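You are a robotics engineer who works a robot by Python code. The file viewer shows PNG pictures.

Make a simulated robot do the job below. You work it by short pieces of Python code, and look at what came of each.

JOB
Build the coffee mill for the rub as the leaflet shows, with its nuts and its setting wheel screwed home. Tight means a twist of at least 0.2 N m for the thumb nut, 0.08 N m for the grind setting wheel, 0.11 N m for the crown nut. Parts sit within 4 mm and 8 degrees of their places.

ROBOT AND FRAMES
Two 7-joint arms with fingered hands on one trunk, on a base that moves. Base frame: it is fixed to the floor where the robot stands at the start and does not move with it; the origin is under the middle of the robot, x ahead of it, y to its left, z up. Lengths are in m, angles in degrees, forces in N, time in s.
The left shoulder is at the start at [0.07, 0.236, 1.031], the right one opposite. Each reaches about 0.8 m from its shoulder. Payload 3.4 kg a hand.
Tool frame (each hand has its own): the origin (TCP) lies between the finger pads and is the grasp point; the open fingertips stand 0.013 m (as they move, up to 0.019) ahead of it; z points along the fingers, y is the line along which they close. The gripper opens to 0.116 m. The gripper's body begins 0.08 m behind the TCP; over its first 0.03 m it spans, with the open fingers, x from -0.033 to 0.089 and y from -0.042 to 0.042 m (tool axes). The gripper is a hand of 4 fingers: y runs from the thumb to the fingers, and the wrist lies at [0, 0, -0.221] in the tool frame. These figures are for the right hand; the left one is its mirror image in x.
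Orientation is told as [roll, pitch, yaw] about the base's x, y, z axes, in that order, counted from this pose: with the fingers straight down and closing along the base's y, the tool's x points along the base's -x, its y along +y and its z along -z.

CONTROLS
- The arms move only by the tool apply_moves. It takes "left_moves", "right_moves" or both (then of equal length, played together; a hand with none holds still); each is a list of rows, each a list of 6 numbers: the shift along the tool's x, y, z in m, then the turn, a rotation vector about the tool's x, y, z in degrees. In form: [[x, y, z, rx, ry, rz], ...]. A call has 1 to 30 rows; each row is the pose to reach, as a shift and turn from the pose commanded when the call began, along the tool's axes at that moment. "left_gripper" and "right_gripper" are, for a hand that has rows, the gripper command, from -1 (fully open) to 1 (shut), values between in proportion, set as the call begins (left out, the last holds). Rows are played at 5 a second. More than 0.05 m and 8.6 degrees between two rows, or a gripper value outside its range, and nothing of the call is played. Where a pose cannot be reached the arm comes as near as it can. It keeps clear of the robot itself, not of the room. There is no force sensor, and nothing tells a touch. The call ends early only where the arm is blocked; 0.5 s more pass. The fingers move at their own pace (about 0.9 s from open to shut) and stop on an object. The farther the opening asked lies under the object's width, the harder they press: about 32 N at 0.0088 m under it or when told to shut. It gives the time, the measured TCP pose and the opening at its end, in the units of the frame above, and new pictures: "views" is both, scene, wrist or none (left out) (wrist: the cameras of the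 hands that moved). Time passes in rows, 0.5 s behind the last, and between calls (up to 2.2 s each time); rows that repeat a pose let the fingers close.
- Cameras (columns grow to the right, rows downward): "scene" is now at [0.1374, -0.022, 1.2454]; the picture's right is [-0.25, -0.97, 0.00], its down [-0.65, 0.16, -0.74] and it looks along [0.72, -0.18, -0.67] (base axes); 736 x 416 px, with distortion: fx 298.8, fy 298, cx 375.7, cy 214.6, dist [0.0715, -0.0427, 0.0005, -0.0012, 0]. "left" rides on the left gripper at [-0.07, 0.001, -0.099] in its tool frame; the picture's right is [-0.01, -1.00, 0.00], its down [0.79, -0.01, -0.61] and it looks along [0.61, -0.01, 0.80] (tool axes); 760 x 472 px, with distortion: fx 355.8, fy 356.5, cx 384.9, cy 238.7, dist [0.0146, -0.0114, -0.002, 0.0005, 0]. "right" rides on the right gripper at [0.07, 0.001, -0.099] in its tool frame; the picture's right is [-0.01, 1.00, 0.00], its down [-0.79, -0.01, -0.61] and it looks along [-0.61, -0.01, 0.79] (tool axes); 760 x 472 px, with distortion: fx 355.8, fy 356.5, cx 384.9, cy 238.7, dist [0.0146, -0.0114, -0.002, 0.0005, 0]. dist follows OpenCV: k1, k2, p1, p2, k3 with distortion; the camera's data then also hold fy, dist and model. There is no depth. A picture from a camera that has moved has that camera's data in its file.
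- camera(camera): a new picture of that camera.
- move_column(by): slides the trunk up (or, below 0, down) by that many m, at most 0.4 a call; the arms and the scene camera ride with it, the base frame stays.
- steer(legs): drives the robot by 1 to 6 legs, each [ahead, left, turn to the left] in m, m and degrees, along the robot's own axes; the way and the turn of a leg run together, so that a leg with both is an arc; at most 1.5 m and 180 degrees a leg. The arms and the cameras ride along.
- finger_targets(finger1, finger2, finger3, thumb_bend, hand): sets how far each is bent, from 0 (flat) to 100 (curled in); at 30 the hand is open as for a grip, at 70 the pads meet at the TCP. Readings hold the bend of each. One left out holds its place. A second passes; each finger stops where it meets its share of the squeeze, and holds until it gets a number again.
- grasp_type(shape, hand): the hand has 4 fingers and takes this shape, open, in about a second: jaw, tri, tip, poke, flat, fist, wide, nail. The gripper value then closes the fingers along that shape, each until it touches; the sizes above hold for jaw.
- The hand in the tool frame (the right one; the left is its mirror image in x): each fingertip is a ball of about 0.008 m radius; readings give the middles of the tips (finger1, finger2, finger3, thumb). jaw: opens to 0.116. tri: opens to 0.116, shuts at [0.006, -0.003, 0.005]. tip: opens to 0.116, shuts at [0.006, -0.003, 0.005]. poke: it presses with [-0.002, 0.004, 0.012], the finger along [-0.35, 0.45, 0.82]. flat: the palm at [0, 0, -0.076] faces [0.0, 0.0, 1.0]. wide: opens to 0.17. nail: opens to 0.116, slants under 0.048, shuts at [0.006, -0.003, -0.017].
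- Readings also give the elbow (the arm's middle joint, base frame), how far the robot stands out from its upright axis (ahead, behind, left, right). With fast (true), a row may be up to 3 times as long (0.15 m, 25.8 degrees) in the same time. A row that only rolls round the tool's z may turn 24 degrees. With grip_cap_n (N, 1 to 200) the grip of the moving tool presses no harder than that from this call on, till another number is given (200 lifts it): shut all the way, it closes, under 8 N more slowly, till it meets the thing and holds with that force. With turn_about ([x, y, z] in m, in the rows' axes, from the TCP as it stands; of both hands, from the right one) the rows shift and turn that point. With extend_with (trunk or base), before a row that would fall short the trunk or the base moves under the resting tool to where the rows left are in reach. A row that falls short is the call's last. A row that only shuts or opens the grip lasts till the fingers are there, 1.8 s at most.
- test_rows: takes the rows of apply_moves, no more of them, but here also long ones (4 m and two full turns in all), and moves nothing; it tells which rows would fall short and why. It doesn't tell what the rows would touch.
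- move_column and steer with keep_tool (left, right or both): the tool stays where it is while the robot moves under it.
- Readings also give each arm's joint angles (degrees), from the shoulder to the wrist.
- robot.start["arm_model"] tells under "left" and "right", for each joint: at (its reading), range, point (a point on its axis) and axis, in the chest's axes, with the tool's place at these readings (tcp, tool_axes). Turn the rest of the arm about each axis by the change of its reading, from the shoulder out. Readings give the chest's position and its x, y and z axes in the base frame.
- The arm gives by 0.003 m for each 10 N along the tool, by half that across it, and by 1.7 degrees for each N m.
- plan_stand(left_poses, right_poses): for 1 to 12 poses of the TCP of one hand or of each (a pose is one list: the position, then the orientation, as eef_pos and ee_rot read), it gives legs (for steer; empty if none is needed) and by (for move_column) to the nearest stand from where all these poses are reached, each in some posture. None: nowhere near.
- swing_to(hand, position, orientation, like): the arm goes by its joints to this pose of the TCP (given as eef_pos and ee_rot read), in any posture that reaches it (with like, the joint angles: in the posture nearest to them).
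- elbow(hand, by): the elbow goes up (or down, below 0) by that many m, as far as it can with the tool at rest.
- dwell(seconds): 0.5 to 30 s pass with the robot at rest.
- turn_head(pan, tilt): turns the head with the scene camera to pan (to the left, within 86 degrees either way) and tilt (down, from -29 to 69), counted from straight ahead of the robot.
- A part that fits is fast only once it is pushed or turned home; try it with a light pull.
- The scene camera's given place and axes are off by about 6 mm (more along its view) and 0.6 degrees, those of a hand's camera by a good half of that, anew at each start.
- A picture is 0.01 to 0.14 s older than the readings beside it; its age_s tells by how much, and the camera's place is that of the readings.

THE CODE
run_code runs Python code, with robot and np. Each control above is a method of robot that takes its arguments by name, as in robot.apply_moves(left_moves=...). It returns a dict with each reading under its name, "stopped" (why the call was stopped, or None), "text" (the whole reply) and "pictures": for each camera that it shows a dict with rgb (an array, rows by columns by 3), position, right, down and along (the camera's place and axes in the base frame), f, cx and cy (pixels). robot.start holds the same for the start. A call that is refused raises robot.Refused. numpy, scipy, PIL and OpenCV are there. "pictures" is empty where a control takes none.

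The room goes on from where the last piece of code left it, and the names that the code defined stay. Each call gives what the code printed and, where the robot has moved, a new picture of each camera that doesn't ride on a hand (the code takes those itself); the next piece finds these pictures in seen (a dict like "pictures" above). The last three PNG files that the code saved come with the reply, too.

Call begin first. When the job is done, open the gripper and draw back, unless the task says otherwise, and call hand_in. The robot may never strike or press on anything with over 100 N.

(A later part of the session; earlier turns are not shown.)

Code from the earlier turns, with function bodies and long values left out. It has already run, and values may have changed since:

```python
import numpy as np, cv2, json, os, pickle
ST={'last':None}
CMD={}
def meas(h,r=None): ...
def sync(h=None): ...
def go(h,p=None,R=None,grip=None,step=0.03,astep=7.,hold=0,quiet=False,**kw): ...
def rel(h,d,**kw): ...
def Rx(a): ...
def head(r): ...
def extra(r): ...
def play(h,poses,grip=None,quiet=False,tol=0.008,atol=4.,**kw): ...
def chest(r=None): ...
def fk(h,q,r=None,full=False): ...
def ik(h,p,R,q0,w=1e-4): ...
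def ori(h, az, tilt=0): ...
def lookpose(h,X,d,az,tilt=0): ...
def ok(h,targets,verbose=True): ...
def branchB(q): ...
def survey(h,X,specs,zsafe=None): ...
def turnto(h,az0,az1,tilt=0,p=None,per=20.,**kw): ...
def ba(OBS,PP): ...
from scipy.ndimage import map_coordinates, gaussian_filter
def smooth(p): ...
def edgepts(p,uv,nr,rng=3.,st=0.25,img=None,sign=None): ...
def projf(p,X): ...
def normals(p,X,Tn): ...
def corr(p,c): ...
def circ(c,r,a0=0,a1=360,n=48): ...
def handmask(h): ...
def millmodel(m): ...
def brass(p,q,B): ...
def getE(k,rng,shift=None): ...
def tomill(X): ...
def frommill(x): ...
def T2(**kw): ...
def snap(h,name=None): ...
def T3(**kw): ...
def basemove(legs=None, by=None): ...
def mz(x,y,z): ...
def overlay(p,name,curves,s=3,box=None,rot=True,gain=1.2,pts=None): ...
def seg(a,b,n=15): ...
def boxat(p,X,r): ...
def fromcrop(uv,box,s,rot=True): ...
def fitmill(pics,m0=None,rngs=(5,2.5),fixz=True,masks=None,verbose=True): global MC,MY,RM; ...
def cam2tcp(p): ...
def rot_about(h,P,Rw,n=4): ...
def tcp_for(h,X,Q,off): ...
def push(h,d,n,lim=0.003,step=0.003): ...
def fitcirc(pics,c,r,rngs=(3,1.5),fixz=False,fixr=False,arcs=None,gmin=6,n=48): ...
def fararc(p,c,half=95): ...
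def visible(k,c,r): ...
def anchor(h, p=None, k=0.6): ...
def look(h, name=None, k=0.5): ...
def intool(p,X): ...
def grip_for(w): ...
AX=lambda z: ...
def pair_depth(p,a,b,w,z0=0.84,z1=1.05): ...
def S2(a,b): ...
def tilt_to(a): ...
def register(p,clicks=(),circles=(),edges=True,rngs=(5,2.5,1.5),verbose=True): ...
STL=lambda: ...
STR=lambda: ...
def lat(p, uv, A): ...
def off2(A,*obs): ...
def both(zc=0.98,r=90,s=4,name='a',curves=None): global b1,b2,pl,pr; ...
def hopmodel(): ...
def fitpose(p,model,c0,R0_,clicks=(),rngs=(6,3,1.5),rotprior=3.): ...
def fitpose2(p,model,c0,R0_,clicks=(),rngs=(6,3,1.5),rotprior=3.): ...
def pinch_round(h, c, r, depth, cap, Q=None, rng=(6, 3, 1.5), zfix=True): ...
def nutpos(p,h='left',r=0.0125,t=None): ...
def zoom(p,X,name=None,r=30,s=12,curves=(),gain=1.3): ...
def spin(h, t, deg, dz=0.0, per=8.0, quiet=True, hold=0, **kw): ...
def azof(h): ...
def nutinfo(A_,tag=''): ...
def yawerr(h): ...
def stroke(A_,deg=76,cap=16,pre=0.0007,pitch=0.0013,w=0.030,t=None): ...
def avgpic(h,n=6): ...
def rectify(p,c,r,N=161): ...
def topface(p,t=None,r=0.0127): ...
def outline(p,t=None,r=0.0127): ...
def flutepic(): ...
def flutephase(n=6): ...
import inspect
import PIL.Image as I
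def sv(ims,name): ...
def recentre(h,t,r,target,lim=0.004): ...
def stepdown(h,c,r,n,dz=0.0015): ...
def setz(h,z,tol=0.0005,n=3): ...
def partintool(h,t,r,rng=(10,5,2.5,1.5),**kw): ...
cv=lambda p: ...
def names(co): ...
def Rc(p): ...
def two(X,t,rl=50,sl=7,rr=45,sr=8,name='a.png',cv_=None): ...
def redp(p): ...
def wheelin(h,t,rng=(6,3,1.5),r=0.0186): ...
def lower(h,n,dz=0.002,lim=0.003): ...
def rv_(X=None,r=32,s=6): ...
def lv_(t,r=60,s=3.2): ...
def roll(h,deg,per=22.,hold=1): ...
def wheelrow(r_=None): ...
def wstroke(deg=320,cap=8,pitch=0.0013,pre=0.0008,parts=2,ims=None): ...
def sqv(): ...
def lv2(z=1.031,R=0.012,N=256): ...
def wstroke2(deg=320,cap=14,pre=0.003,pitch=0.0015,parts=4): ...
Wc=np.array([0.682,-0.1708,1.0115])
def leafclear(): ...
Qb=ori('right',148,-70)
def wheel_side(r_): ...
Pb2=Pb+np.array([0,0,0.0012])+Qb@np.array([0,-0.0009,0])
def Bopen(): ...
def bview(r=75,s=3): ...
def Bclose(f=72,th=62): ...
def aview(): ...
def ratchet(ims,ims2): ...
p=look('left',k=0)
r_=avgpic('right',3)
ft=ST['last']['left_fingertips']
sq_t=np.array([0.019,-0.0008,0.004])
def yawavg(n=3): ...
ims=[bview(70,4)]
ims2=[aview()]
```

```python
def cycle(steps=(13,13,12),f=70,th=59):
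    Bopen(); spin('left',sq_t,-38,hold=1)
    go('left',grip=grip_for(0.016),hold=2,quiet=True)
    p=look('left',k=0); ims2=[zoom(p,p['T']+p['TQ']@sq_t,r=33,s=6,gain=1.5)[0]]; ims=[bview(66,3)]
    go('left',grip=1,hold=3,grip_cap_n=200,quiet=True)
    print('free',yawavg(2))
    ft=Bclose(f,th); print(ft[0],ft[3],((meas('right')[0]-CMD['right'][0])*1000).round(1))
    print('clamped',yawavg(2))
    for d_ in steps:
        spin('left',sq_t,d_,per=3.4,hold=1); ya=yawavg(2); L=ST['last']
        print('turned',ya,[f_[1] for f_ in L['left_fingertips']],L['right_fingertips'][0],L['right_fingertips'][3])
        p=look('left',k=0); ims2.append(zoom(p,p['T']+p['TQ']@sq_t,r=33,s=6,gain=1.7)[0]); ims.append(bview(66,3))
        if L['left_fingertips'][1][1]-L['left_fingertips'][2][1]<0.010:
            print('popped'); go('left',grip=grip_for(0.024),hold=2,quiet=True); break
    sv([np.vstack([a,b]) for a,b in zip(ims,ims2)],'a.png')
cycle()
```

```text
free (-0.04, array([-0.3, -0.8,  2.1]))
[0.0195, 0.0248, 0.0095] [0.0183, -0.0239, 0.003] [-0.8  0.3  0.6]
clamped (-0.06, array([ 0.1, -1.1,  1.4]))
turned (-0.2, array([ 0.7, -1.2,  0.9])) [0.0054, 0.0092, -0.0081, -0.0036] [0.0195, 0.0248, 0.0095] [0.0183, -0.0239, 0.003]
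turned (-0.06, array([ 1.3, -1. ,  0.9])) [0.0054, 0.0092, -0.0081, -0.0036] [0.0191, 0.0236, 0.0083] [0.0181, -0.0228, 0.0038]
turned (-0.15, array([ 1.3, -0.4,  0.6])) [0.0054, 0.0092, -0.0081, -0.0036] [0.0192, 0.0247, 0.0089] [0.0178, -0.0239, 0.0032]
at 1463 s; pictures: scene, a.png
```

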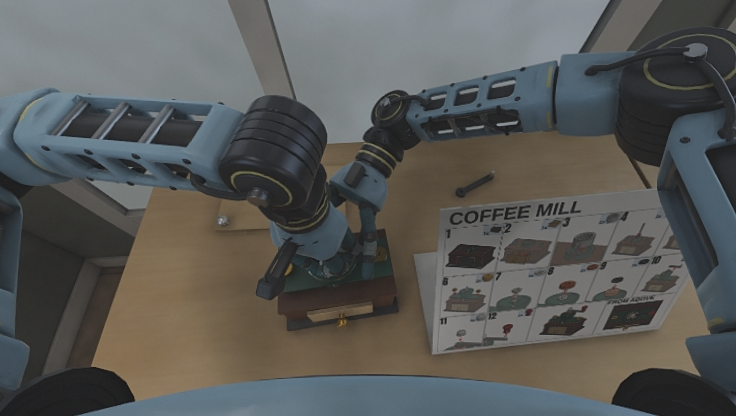

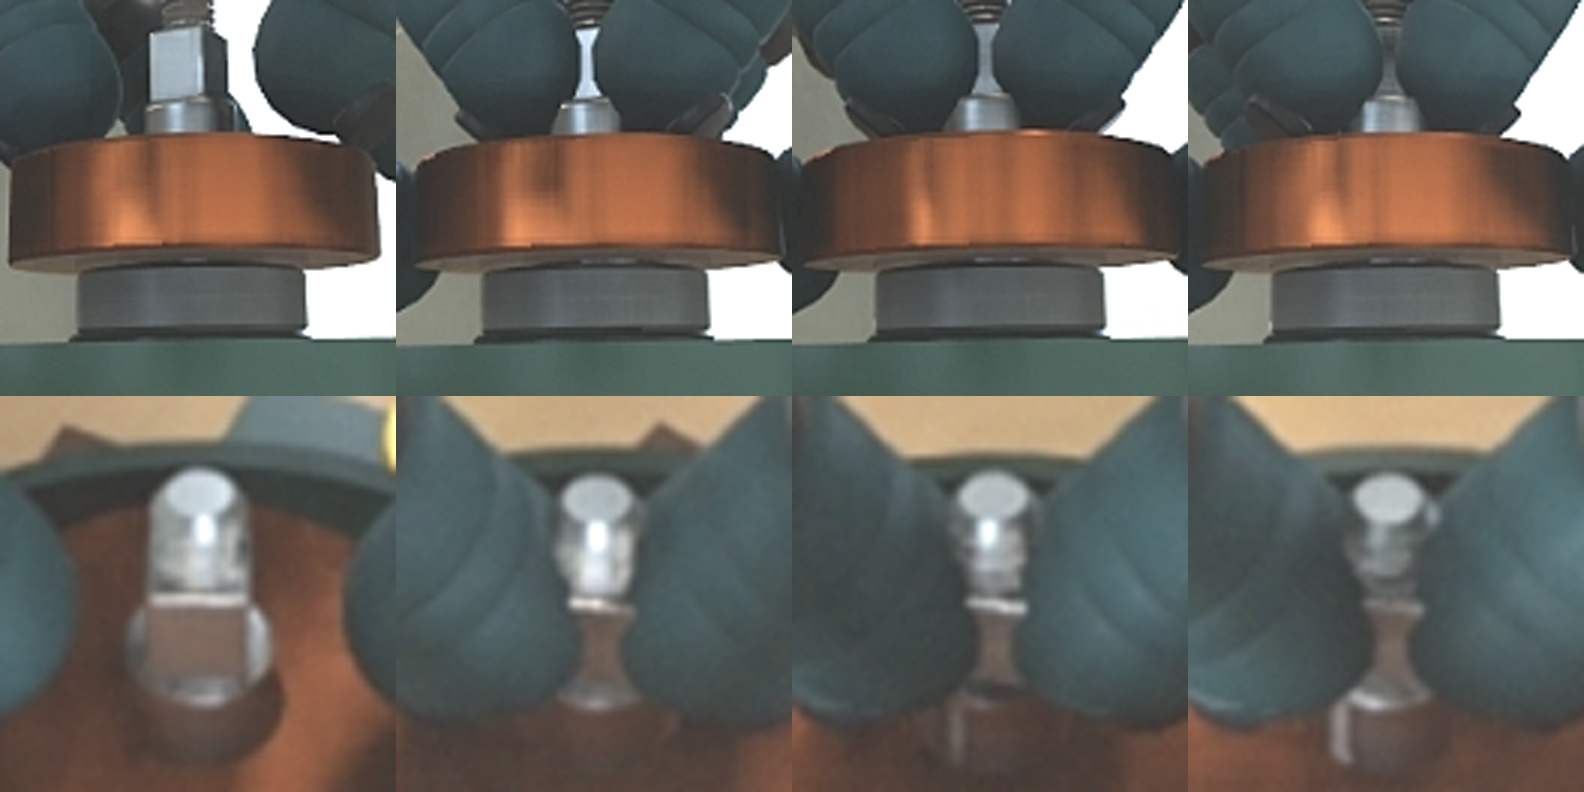

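```python
cycle(f=70,th=59.5)
```

```text
free (0.16, array([ 0.8, -1.4,  0.3]))
[0.0193, 0.0245, 0.0088] [0.0183, -0.024, 0.0041] [-0.9 -1.3 -0.1]
clamped (0.16, array([ 0.9, -1.5,  0.3]))
turned (0.14, array([-0. , -1.2,  0.5])) [0.0052, 0.0075, -0.0076, -0.004] [0.0193, 0.0245, 0.0088] [0.0183, -0.024, 0.0041]
t=1477.8 left pos=[ 0.6742 -0.1659  1.0333] rot=[0.2, 0.4, 149.3] err_mm=[ 8.5 -4.4  1.1] erot=[-0.4 -0.2  0.3] w=0.0002 bend=[71.0, 73.0, 72.0, 73.0] J=[83.5, 38.1, -84.3, 137.6, -92.8, 94.6, 158.2] stop=None
Traceback (most recent call last):
  File "code178", line 1, in <module>
    cycle(f=70,th=59.5)
    ~~~~~^^^^^^^^^^^^^^
  File "code177", line 10, in cycle
    spin('left',sq_t,d_,per=3.4,hold=1); ya=yawavg(2); L=ST['last']
    ~~~~^^^^^^^^^^^^^^^^^^^^^^^^^^^^^^^
  File "code87", line 6, in spin
    return play(h,ps+[ps[-1]]*hold,quiet=quiet,**kw)
Halt: stopped=None e=0.0096 ea=0.5
at 1478 s; pictures: scene
```

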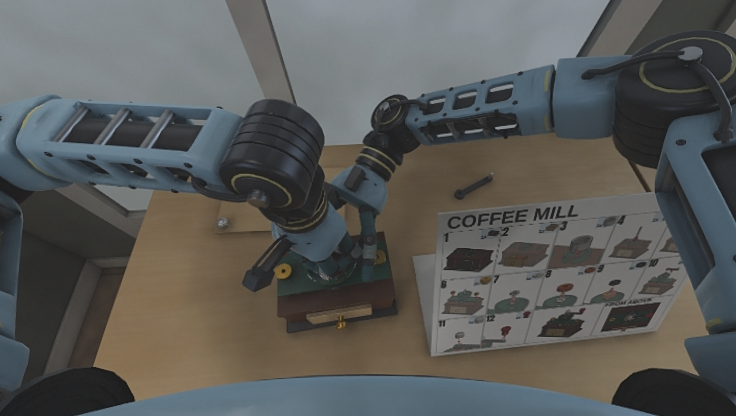

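```python
print(ST['last']['left_fingertips'],ST['last']['right_fingertips'],((meas('right')[0]-CMD['right'][0])*1000).round(1))
p0=look('left',k=0); b0_=bview(90,3)
go('left',grip=grip_for(0.024),hold=3,tol=0.02); print(ST['last']['left_fingertips'])
print(Bopen(),((meas('right')[0]-CMD['right'][0])*1000).round(1))
p=look('left',k=0); r_=avgpic('right',4)
sv([b0_,zoom(p0,p0['T']+p0['TQ']@sq_t,r=90,s=3,gain=1.5)[0]],'a.png')
sv([zoom(r_,Wc,r=110,s=4,gain=1.6,curves=[circ(Wc+[0,0,0.006],0.019)[0]])[0],zoom(p,p['T']+p['TQ']@sq_t,r=55,s=8,gain=1.5)[0]],'b.png')
```

```text
[[-0.02, 0.0052, 0.0035], [0.0187, 0.0032, 0.0019], [0.0194, -0.0034, 0.003], [-0.019, -0.004, 0.0034]] [[0.0194, 0.0245, 0.009], [-0.0196, 0.0771, -0.0009], [-0.0187, -0.0783, -0.0014], [0.0176, -0.0231, 0.0042]] [ 0.6 -1.3 -0.8]
t=1479.9 left pos=[ 0.667  -0.1621  1.0333] rot=[0.2, 0.2, 149.1] err_mm=[-7.2  3.8  0. ] erot=[ 0.1  0.2 -0.2] w=0.0237 bend=[62.0, 62.0, 62.0, 62.0] J=[83.4, 38.4, -84.4, 137.9, -92.5, 94.7, 158.1] stop=None
[[-0.0199, 0.0198, 0.0053], [0.0196, 0.02, 0.0054], [0.0192, -0.02, 0.0035], [-0.0188, -0.0197, 0.0044]]
[[0.0188, 0.0326, 0.0058], [-0.0196, 0.0771, -0.0009], [-0.0187, -0.0783, -0.0014], [0.0177, -0.0305, 0.0044]] [ 0.1  2.3 -0.8]
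at 1481 s; pictures: scene, a.png, b.png
```

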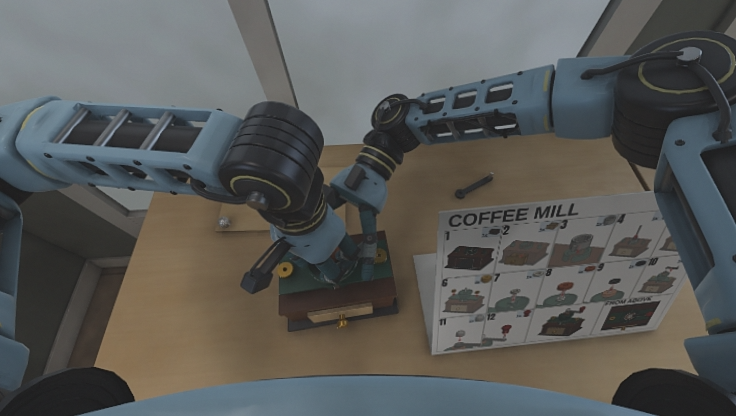

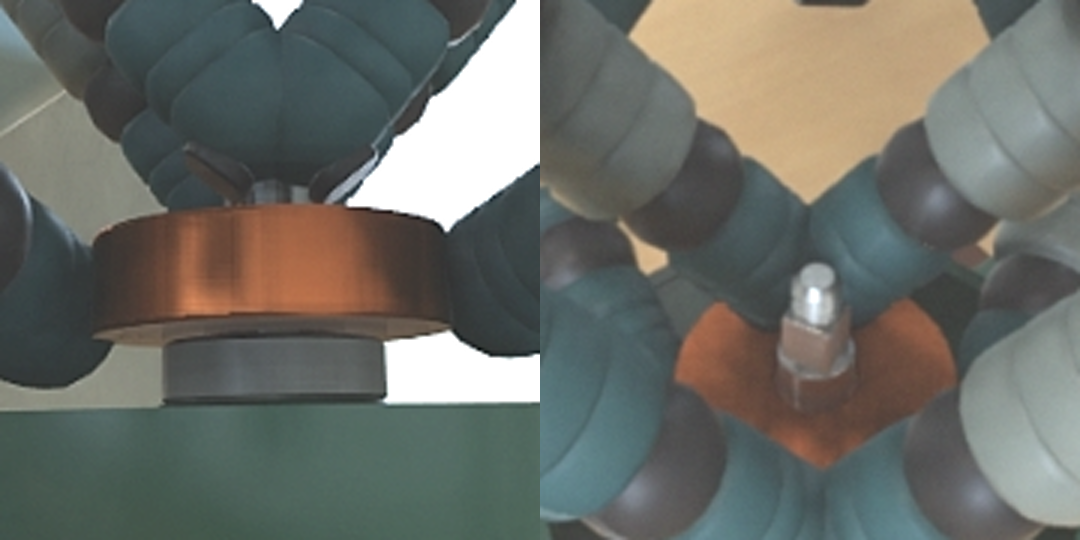

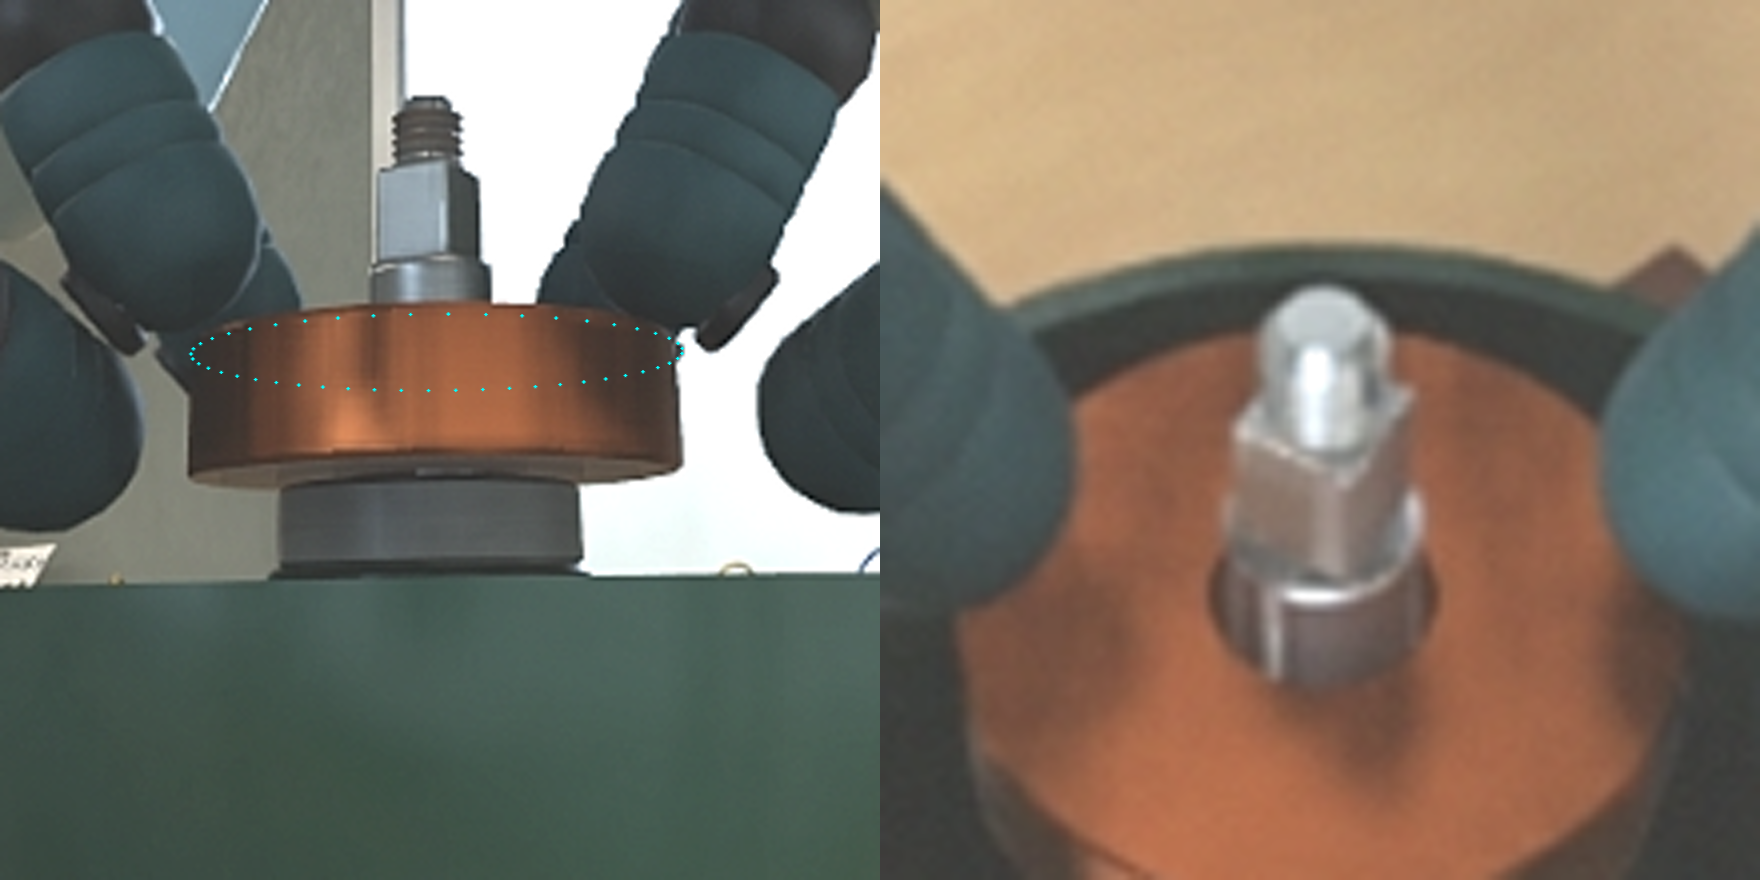

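```python
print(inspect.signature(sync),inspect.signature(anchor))
CMD['left']=(meas('left')[0]-np.array([0.0008,-0.001,0.0008]),CMD['left'][1].copy())
print(CMD['left'], azof('left'))
go('right',Pb2-0.03*Qb[:,2],Qb,step=0.008,hold=2)
r_=avgpic('right',8); lev1=r_
sv([zoom(r_,Wc+[0,0,0.01],r=70,s=5,gain=1.6)[0],zoom(r_,Wc-[0,0,0.004],r=55,s=8,gain=2.2)[0]],'a.png')
```

```text
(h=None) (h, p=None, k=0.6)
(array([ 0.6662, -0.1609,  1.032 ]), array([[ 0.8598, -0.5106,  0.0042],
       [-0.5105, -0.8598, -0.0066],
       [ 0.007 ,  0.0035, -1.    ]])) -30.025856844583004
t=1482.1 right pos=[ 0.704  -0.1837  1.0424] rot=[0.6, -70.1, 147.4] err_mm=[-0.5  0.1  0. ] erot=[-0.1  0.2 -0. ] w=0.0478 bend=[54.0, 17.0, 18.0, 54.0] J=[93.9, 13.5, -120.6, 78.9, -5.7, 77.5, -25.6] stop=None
at 1482 s; pictures: scene, a.png
```

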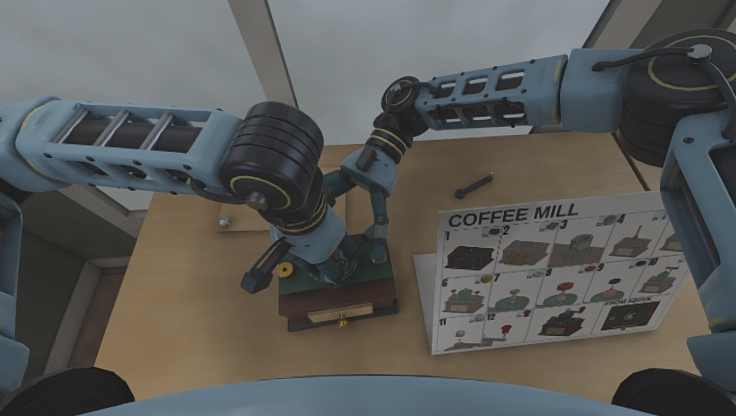

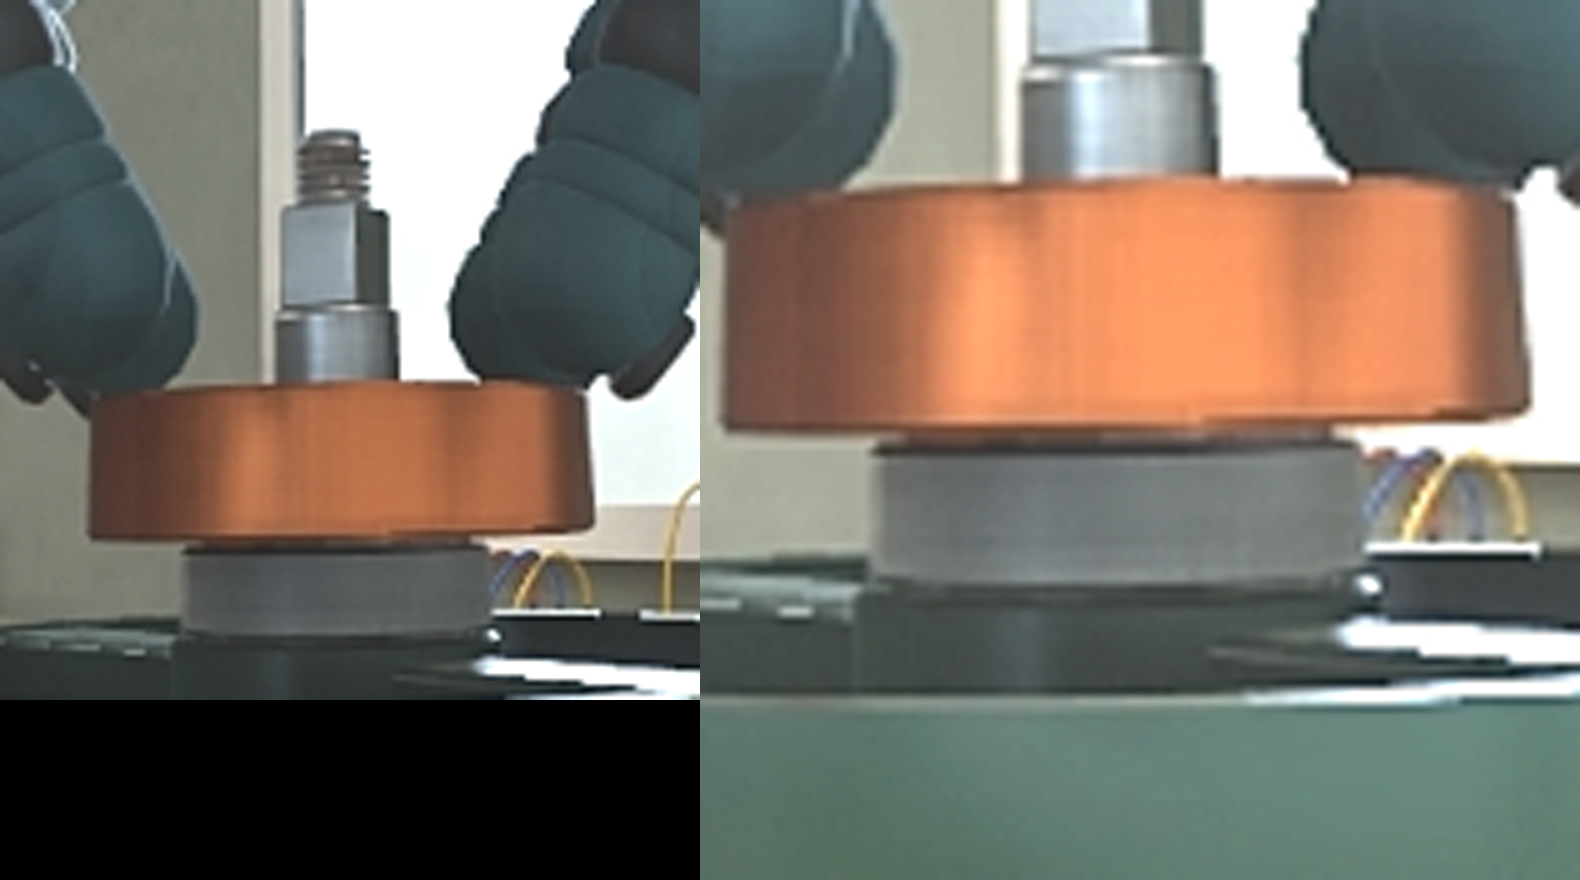

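```python
spin('left',sq_t,-37,hold=2)
go('left',grip=grip_for(0.016),hold=2,quiet=True)
p=look('left',k=0); r_=avgpic('right',3)
sv([zoom(r_,Wc+[0,0,0.01],r=70,s=5,gain=1.6)[0],zoom(p,p['T']+p['TQ']@sq_t,r=44,s=8,gain=1.5)[0]],'a.png'); print(azof('left'),(meas('left')[0]-CMD['left'][0])*1000)
```

```text
-67.025856844583 [-0.5148 -0.4677 -0.4   ]
at 1485 s; pictures: scene, a.png
```

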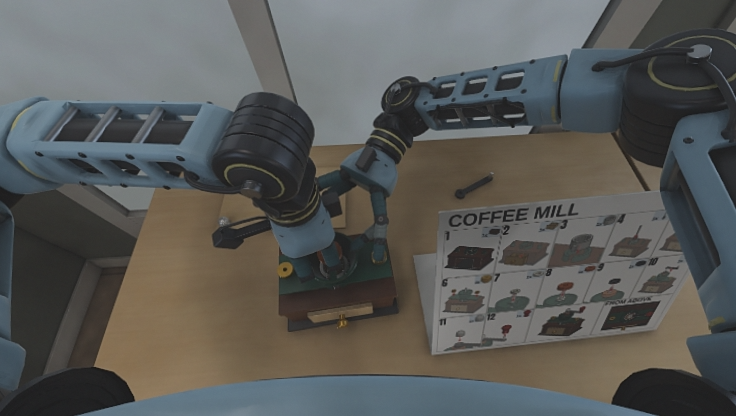

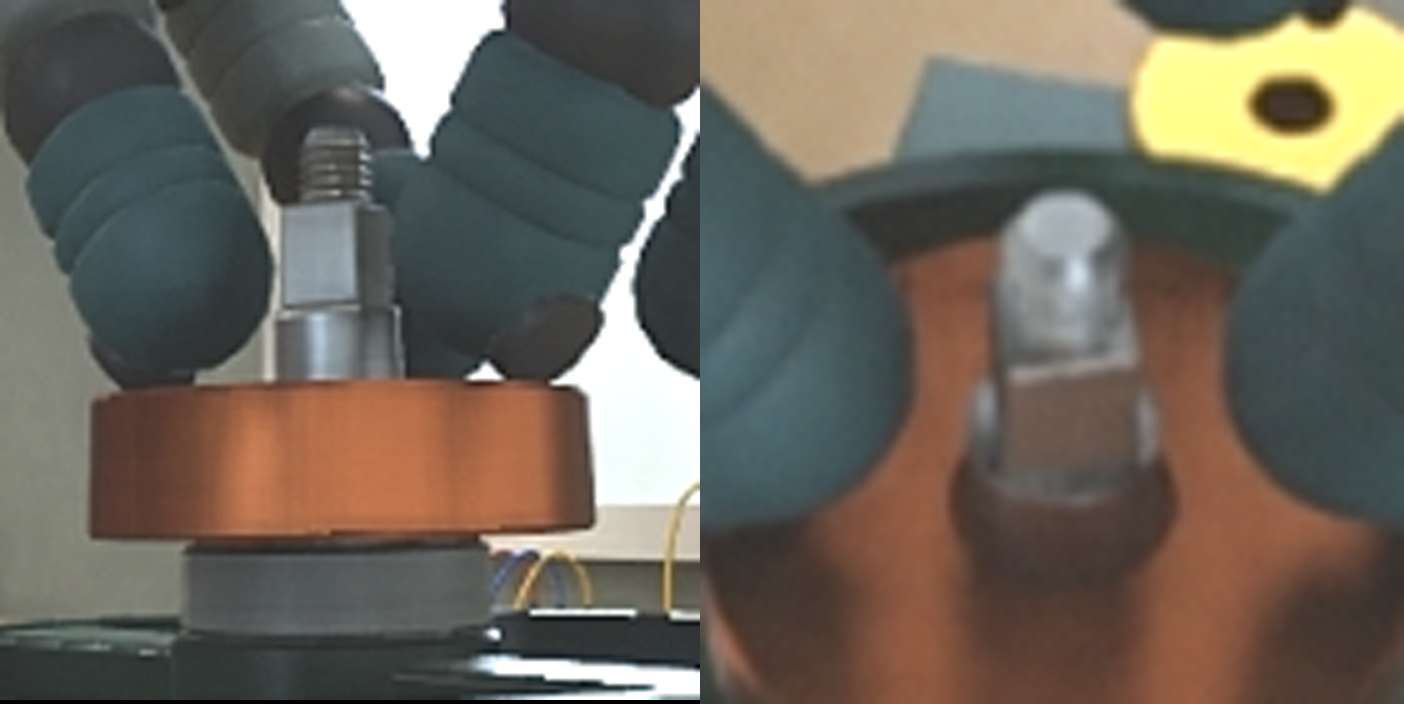

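```python
ZT=1.0386
def tipin(h='left',guess=(0.018,-0.0008)):
    p=look(h,k=0); tz=meas(h)[0][2]-ZT
    c=p['T']+p['TQ']@np.r_[guess,tz]
    best=None
    for dx in (-0.002,0,0.002):
        try: x,e=fitcirc([p],c+p['TQ']@np.array([dx,0,0]),0.0023,rngs=(3,2,1.2),fixz=True,fixr=True,n=24)
        except Exception: continue
        uv=projf(p,circ(x[:3],0.0012,n=8)[0]); v=map_coordinates(p['rgb'].astype(float).mean(-1),[uv[:,1],uv[:,0]],order=1)
        sc=v.mean()-3*v.std()-30*e
        if best is None or sc>best[0]: best=(sc,x,e)
    return intool(p,best[1][:3]),p,best[1]
t,p,xt=tipin(); print(t*1000)
spin('left',np.r_[t[:2],0.004],9,hold=1)
rel('left',CMD['left'][1]@np.r_[t[:2]-[0.019,-0.0003],0]+[0,0,0.003],hold=2,quiet=True)
print(setz('left',1.0352))
t,p,xt=tipin(); print(t*1000)
r_=avgpic('right',3)
sv([zoom(r_,Wc+[0,0,0.01],r=70,s=5,gain=1.6)[0],zoom(p,p['T']+p['TQ']@np.array([0.019,0,0.004]),r=44,s=8,gain=1.5,curves=[circ(xt[:3],0.0023)[0]])[0]],'a.png'); print(azof('left'),meas('left')[0])
```

```text
[15.9378  0.2895 -6.9888]
1.0364
[20.7847 -0.3532 -2.1947]
-58.02585684458299 [ 0.6704 -0.1524  1.0364]
at 1488 s; pictures: scene, a.png
```

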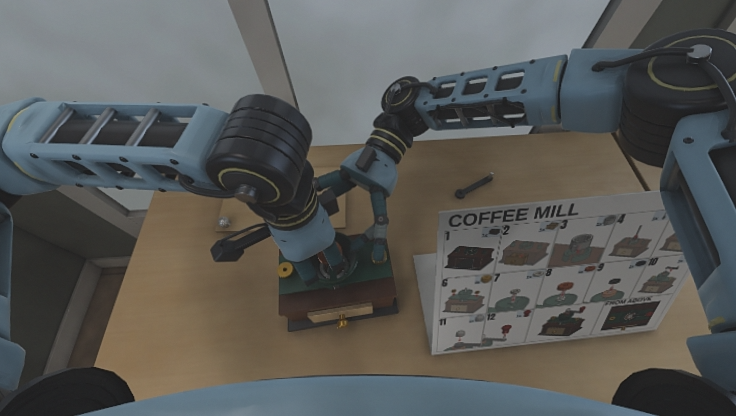

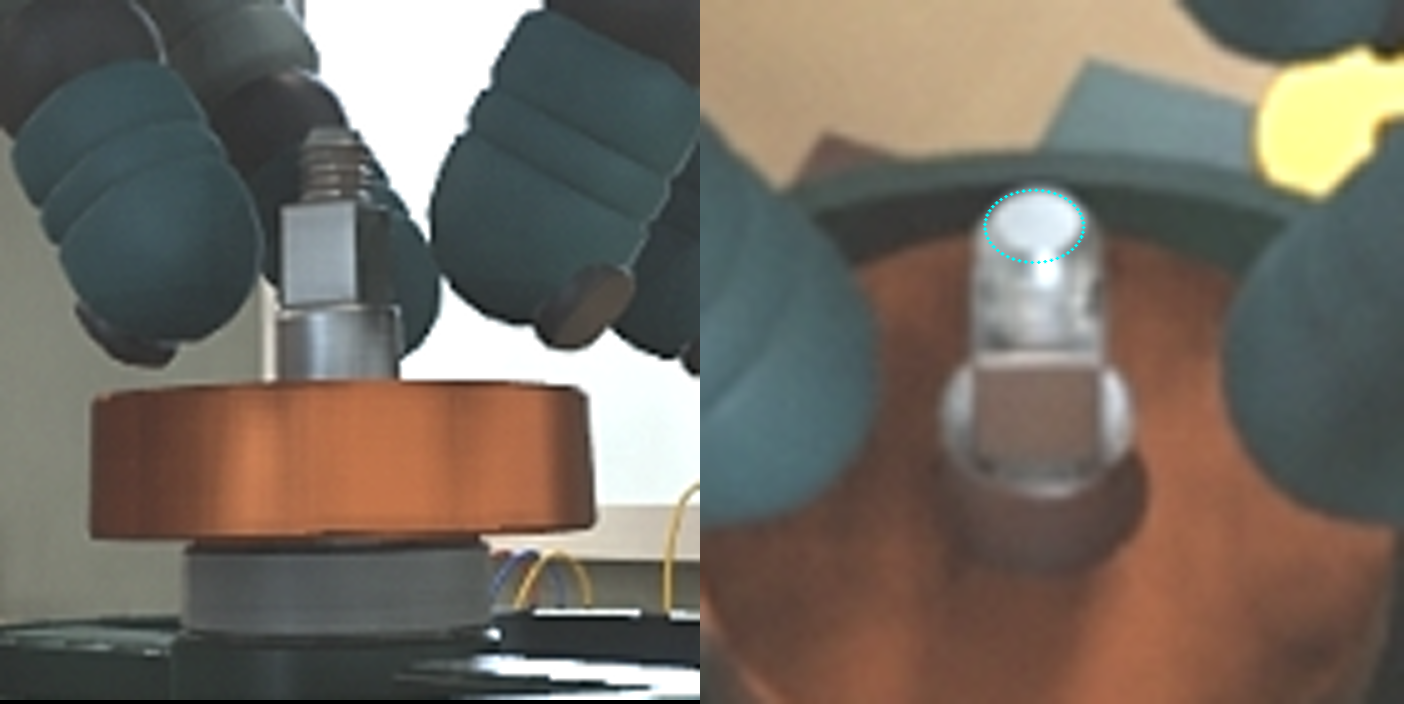

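```python
rel('left',CMD['left'][1]@np.array([0.0009,-0.0003,0])+[0,0,-0.0004],hold=1,quiet=True)
sq_t=np.array([0.019,0.0,0.004])
go('right',Pb2+Qb@np.array([0,-0.0005,0]),Qb,step=0.008,hold=1,quiet=True)
def gapv(r_=None):
    r_=avgpic('right',4) if r_ is None else r_
    return zoom(r_,Wc+[0,0,0.004],r=66,s=3,gain=1.9)[0]
def Aopen():
    go('left',grip=grip_for(0.016),hold=2,quiet=True,tol=0.03)
def cycle2(cap=12,steps=(13,13,13),f=72,th=60,first=False):
    if not first:
        Bopen(); spin('left',sq_t,-sum(steps),hold=1); Aopen()
    t,p,xt=tipin(); print('tip',(t*1000).round(1))
    ims2=[zoom(p,p['T']+p['TQ']@sq_t,r=33,s=6,gain=1.5)[0]]; ims=[gapv()]
    ft=Bclose(f,th); print(ft[0],ft[3],((meas('right')[0]-CMD['right'][0])*1000).round(1))
    go('left',grip=1,hold=3,grip_cap_n=cap,quiet=True)
    print('clamped',yawavg(1))
    for d_ in steps:
        spin('left',sq_t,d_,per=3.4,hold=1,tol=0.03); ya=yawavg(1); L=ST['last']
        print('turned',ya,[f_[1] for f_ in L['left_fingertips']],L['right_fingertips'][0],L['right_fingertips'][3])
        p=look('left',k=0); ims2.append(zoom(p,p['T']+p['TQ']@sq_t,r=33,s=6,gain=1.7)[0]); ims.append(gapv())
        if L['left_fingertips'][1][1]-L['left_fingertips'][2][1]<0.013:
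            print('popped'); Aopen(); break
    sv([np.vstack([a,b]) for a,b in zip(ims,ims2)],'a.png')
cycle2(first=True)
```

```text
tip [19.2  0.3 -3.3]
[0.0186, 0.0254, 0.007] [0.0188, -0.0212, 0.0047] [-0.1  1.5  1.2]
clamped (-0.17, array([ 1. , -1.3,  1. ]))
turned (-0.4, array([ 1.3, -2.5,  1. ])) [0.007, 0.0091, -0.009, -0.0042] [0.0186, 0.0254, 0.007] [0.0188, -0.0212, 0.0047]
turned (-0.02, array([-0.8, -2.5,  0.6])) [0.007, 0.0081, -0.009, -0.0042] [0.0186, 0.0254, 0.007] [0.0177, -0.0222, 0.0033]
turned (-0.04, array([-4.3, -0.6,  0.4])) [0.007, 0.0046, -0.0042, -0.0042] [0.0186, 0.0254, 0.007] [0.0192, -0.0221, 0.0044]
popped
at 1500 s; pictures: scene, a.png
```

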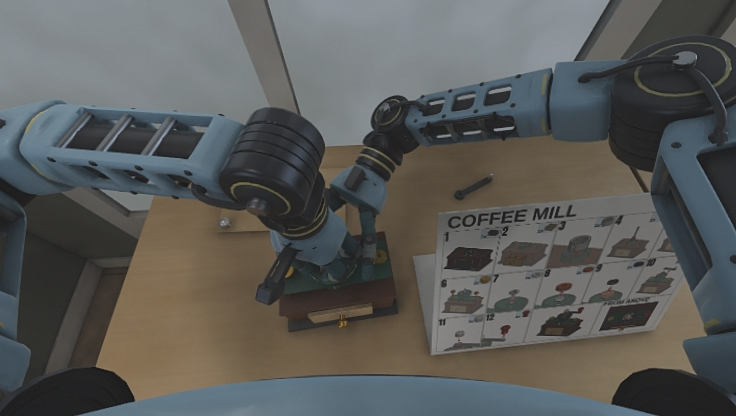

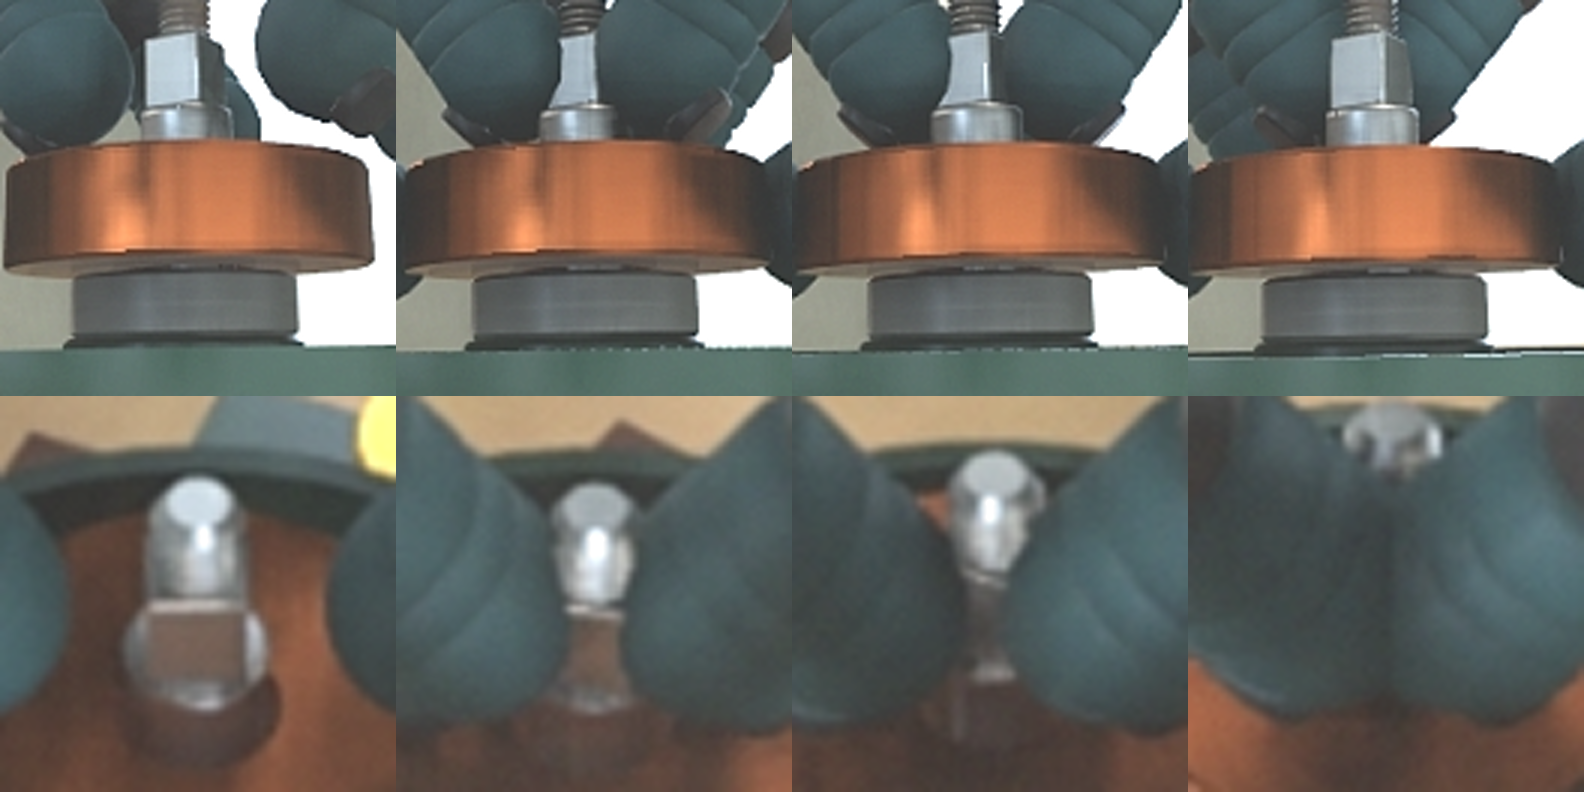

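```python
spin('left',sq_t,-39,hold=2)
for i in range(2):
    t,p,xt=tipin(); print('tip',(t*1000).round(1),meas('left')[0])
    d=t[:2]-[0.019,-0.0003]
    if np.linalg.norm(d)<0.0007: break
    rel('left',CMD['left'][1]@np.r_[0.8*d,0],hold=1,quiet=True)
ims2=[zoom(p,p['T']+p['TQ']@sq_t,r=33,s=6,gain=1.5)[0]]; ims=[gapv()]
go('left',grip=1,hold=3,grip_cap_n=200,quiet=True); print('clamped',yawavg(2),ST['last']['right_fingertips'][0],ST['last']['right_fingertips'][3])
for d_ in (8,6,6):
    spin('left',sq_t,d_,per=2,hold=1,tol=0.03); ya=yawavg(2); L=ST['last']
    print('turned',ya,[f_[1] for f_ in L['left_fingertips']],L['right_fingertips'][0],L['right_fingertips'][3])
    p=look('left',k=0); ims2.append(zoom(p,p['T']+p['TQ']@sq_t,r=33,s=6,gain=1.7)[0]); ims.append(gapv())
    if L['left_fingertips'][1][1]-L['left_fingertips'][2][1]<0.013 or np.abs(ya[1][:2]).max()>3:
        print('slipping'); Aopen(); break
sv([np.vstack([a,b]) for a,b in zip(ims,ims2)],'a.png')
```

```text
tip [19.9  0.  -3.5] [ 0.6704 -0.154   1.0351]
tip [19.3 -0.3 -2.8] [ 0.672  -0.1543  1.0358]
clamped (-0.18, array([-0.5, -0.9,  0.7])) [0.0186, 0.0254, 0.007] [0.0192, -0.0221, 0.0044]
turned (-0.41, array([-0.2, -0.4,  1.3])) [0.0048, 0.0085, -0.0083, -0.0036] [0.0186, 0.0254, 0.007] [0.0177, -0.0225, 0.0041]
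turned (-0.62, array([ 0.2, -1.5,  1. ])) [0.0048, 0.0085, -0.0083, -0.0036] [0.0186, 0.0254, 0.007] [0.0177, -0.0225, 0.0041]
turned (-0.72, array([ 1.2, -1.9,  1.2])) [0.0048, 0.0085, -0.0083, -0.0036] [0.0186, 0.0254, 0.007] [0.0177, -0.0225, 0.0041]
at 1511 s; pictures: scene, a.png
```

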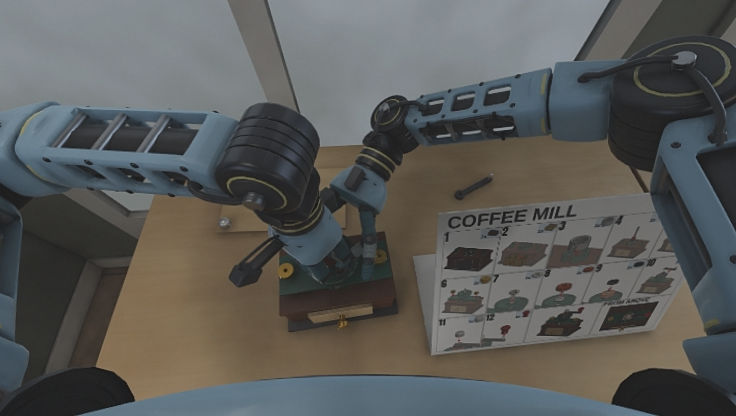

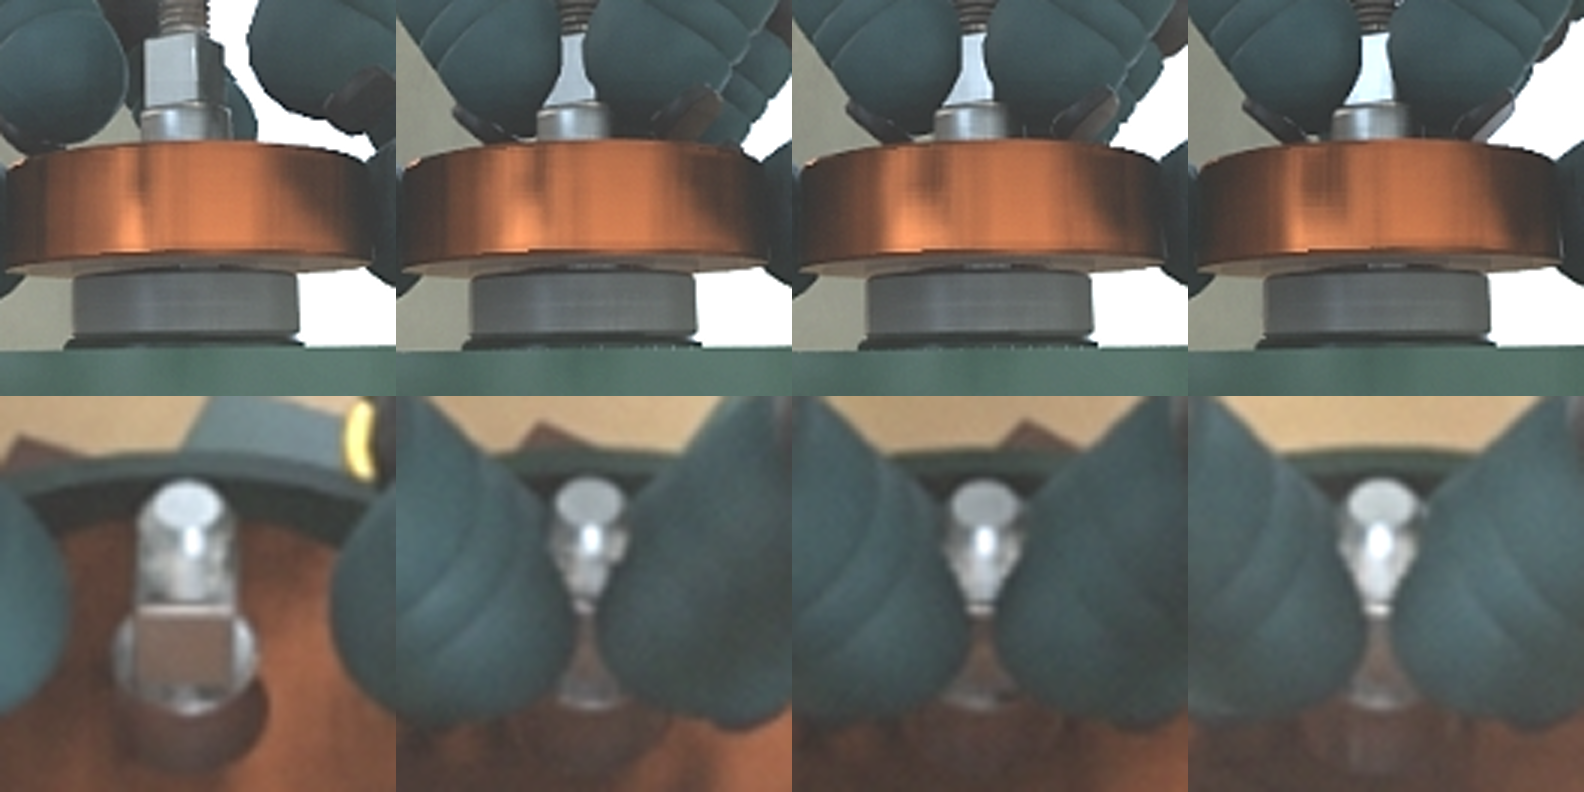

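```python
def wheelphase(show=True):
    p=avgpic('left',6); q=look('left',k=0)
    t,_,xt=tipin(); c=q['T']+q['TQ']@np.r_[t[:2],t[2]+0.0200]
    q=dict(q); q['rgb']=p['rgb']; q.pop('_s',None)
    az_=azof('left'); a=np.radians(np.arange(az_+180-75,az_+180+75,0.5)); rr=np.arange(0.0165,0.0215,0.00005)
    X=c+rr[None,:,None]*np.stack([np.cos(a),np.sin(a),0*a],-1)[:,None,:]
    uv=projf(q,X.reshape(-1,3)); im=np.stack([map_coordinates(q['rgb'][...,k].astype(float),[uv[:,1],uv[:,0]],order=1) for k in range(3)],-1).reshape(len(a),len(rr),3)
    return np.clip(im.transpose(1,0,2)*2.2,0,255).astype(np.uint8),az_,rectify(q,c,0.024,N=500)[0]
go('left',grip=grip_for(0.040),hold=3,quiet=True); print(yawavg(2))
w1,az1,re1=wheelphase(); sv([np.clip(re1*2,0,255)],'b.png')
sv([np.asarray(I.fromarray(w1).resize((1500,400)))],'a.png'); print(az1)
```

```text
(-0.52, array([-0.6, -2.8,  2.1]))
-38.025856844583
at 1514 s; pictures: scene, b.png, a.png
```

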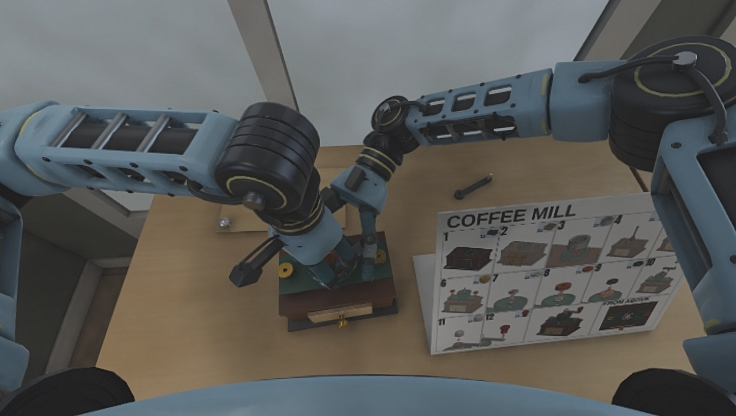

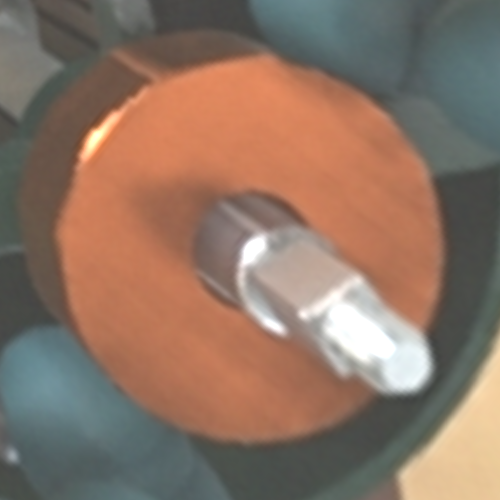

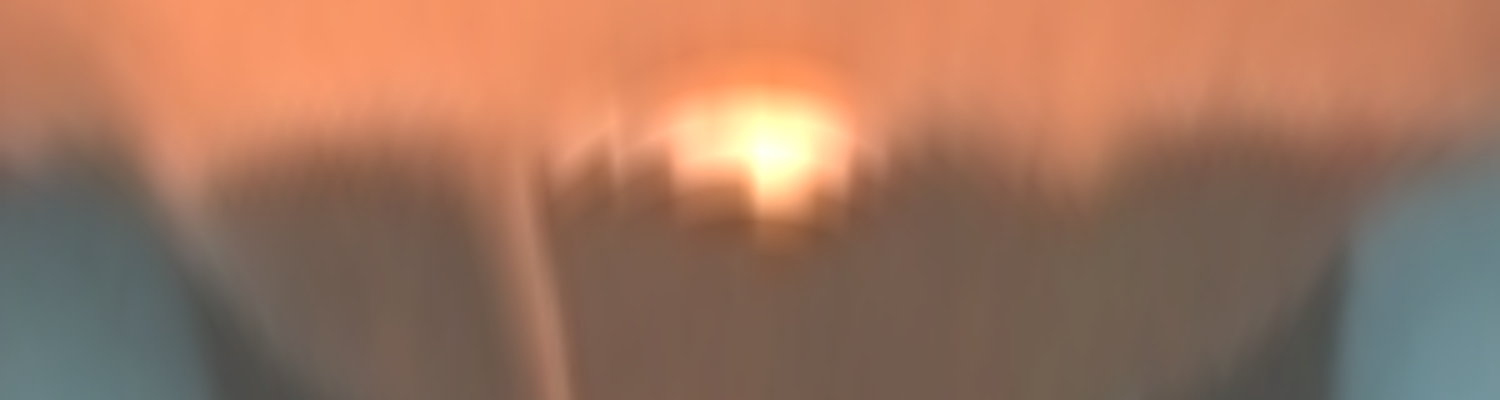

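```python
go('left',grip=grip_for(0.016),hold=2,quiet=True)
spin('left',sq_t,-12,hold=2)
for i in range(2):
    t,p,xt=tipin(); print('tip',(t*1000).round(1),meas('left')[0])
    d=t[:2]-[0.019,-0.0003]
    if np.linalg.norm(d)<0.0007: break
    rel('left',CMD['left'][1]@np.r_[0.8*d,0],hold=1,quiet=True)
go('left',grip=1,hold=3,grip_cap_n=200,quiet=True); print('clamped',yawavg(2),ST['last']['right_fingertips'][0],ST['last']['right_fingertips'][3])
for d_ in (8,8,8):
    spin('left',sq_t,d_,per=2,hold=1,tol=0.03); ya=yawavg(1); L=ST['last']
    print('turned',ya,[f_[1] for f_ in L['left_fingertips']],L['right_fingertips'][0],L['right_fingertips'][3])
    if L['left_fingertips'][1][1]-L['left_fingertips'][2][1]<0.013 or np.abs(ya[1][:2]).max()>3:
        print('slipping'); break
go('left',grip=grip_for(0.040),hold=3,quiet=True,tol=0.03); print(yawavg(2))
w2,az2,re2=wheelphase(); sv([np.clip(re1*2,0,255),np.clip(re2*2,0,255)],'b.png')
sv([np.asarray(I.fromarray(w2).resize((1500,400)))],'a.png'); print(az2,az2+105)
```

```text
tip [18.3 -0.5 -3.9] [ 0.6694 -0.1556  1.0347]
tip [18.3 -0.7 -4.1] [ 0.6694 -0.1556  1.0345]
clamped (-0.12, array([-0.1, -1.1, -0.2])) [0.0193, 0.0263, 0.007] [0.0177, -0.0227, 0.0046]
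turned (-0.61, array([ 0.3, -1.9,  0.7])) [0.0048, 0.0074, -0.0078, -0.0046] [0.0193, 0.0263, 0.007] [0.0177, -0.0227, 0.0046]
turned (-0.2, array([-4.7,  1.3,  0.8])) [0.0048, 0.0044, -0.0025, -0.0046] [0.0193, 0.0263, 0.007] [0.0177, -0.0227, 0.0046]
slipping
(0.08, array([ 0.1, -0.7,  1.4]))
-34.02585684458298 70.97414315541701
at 1527 s; pictures: scene, b.png, a.png
```

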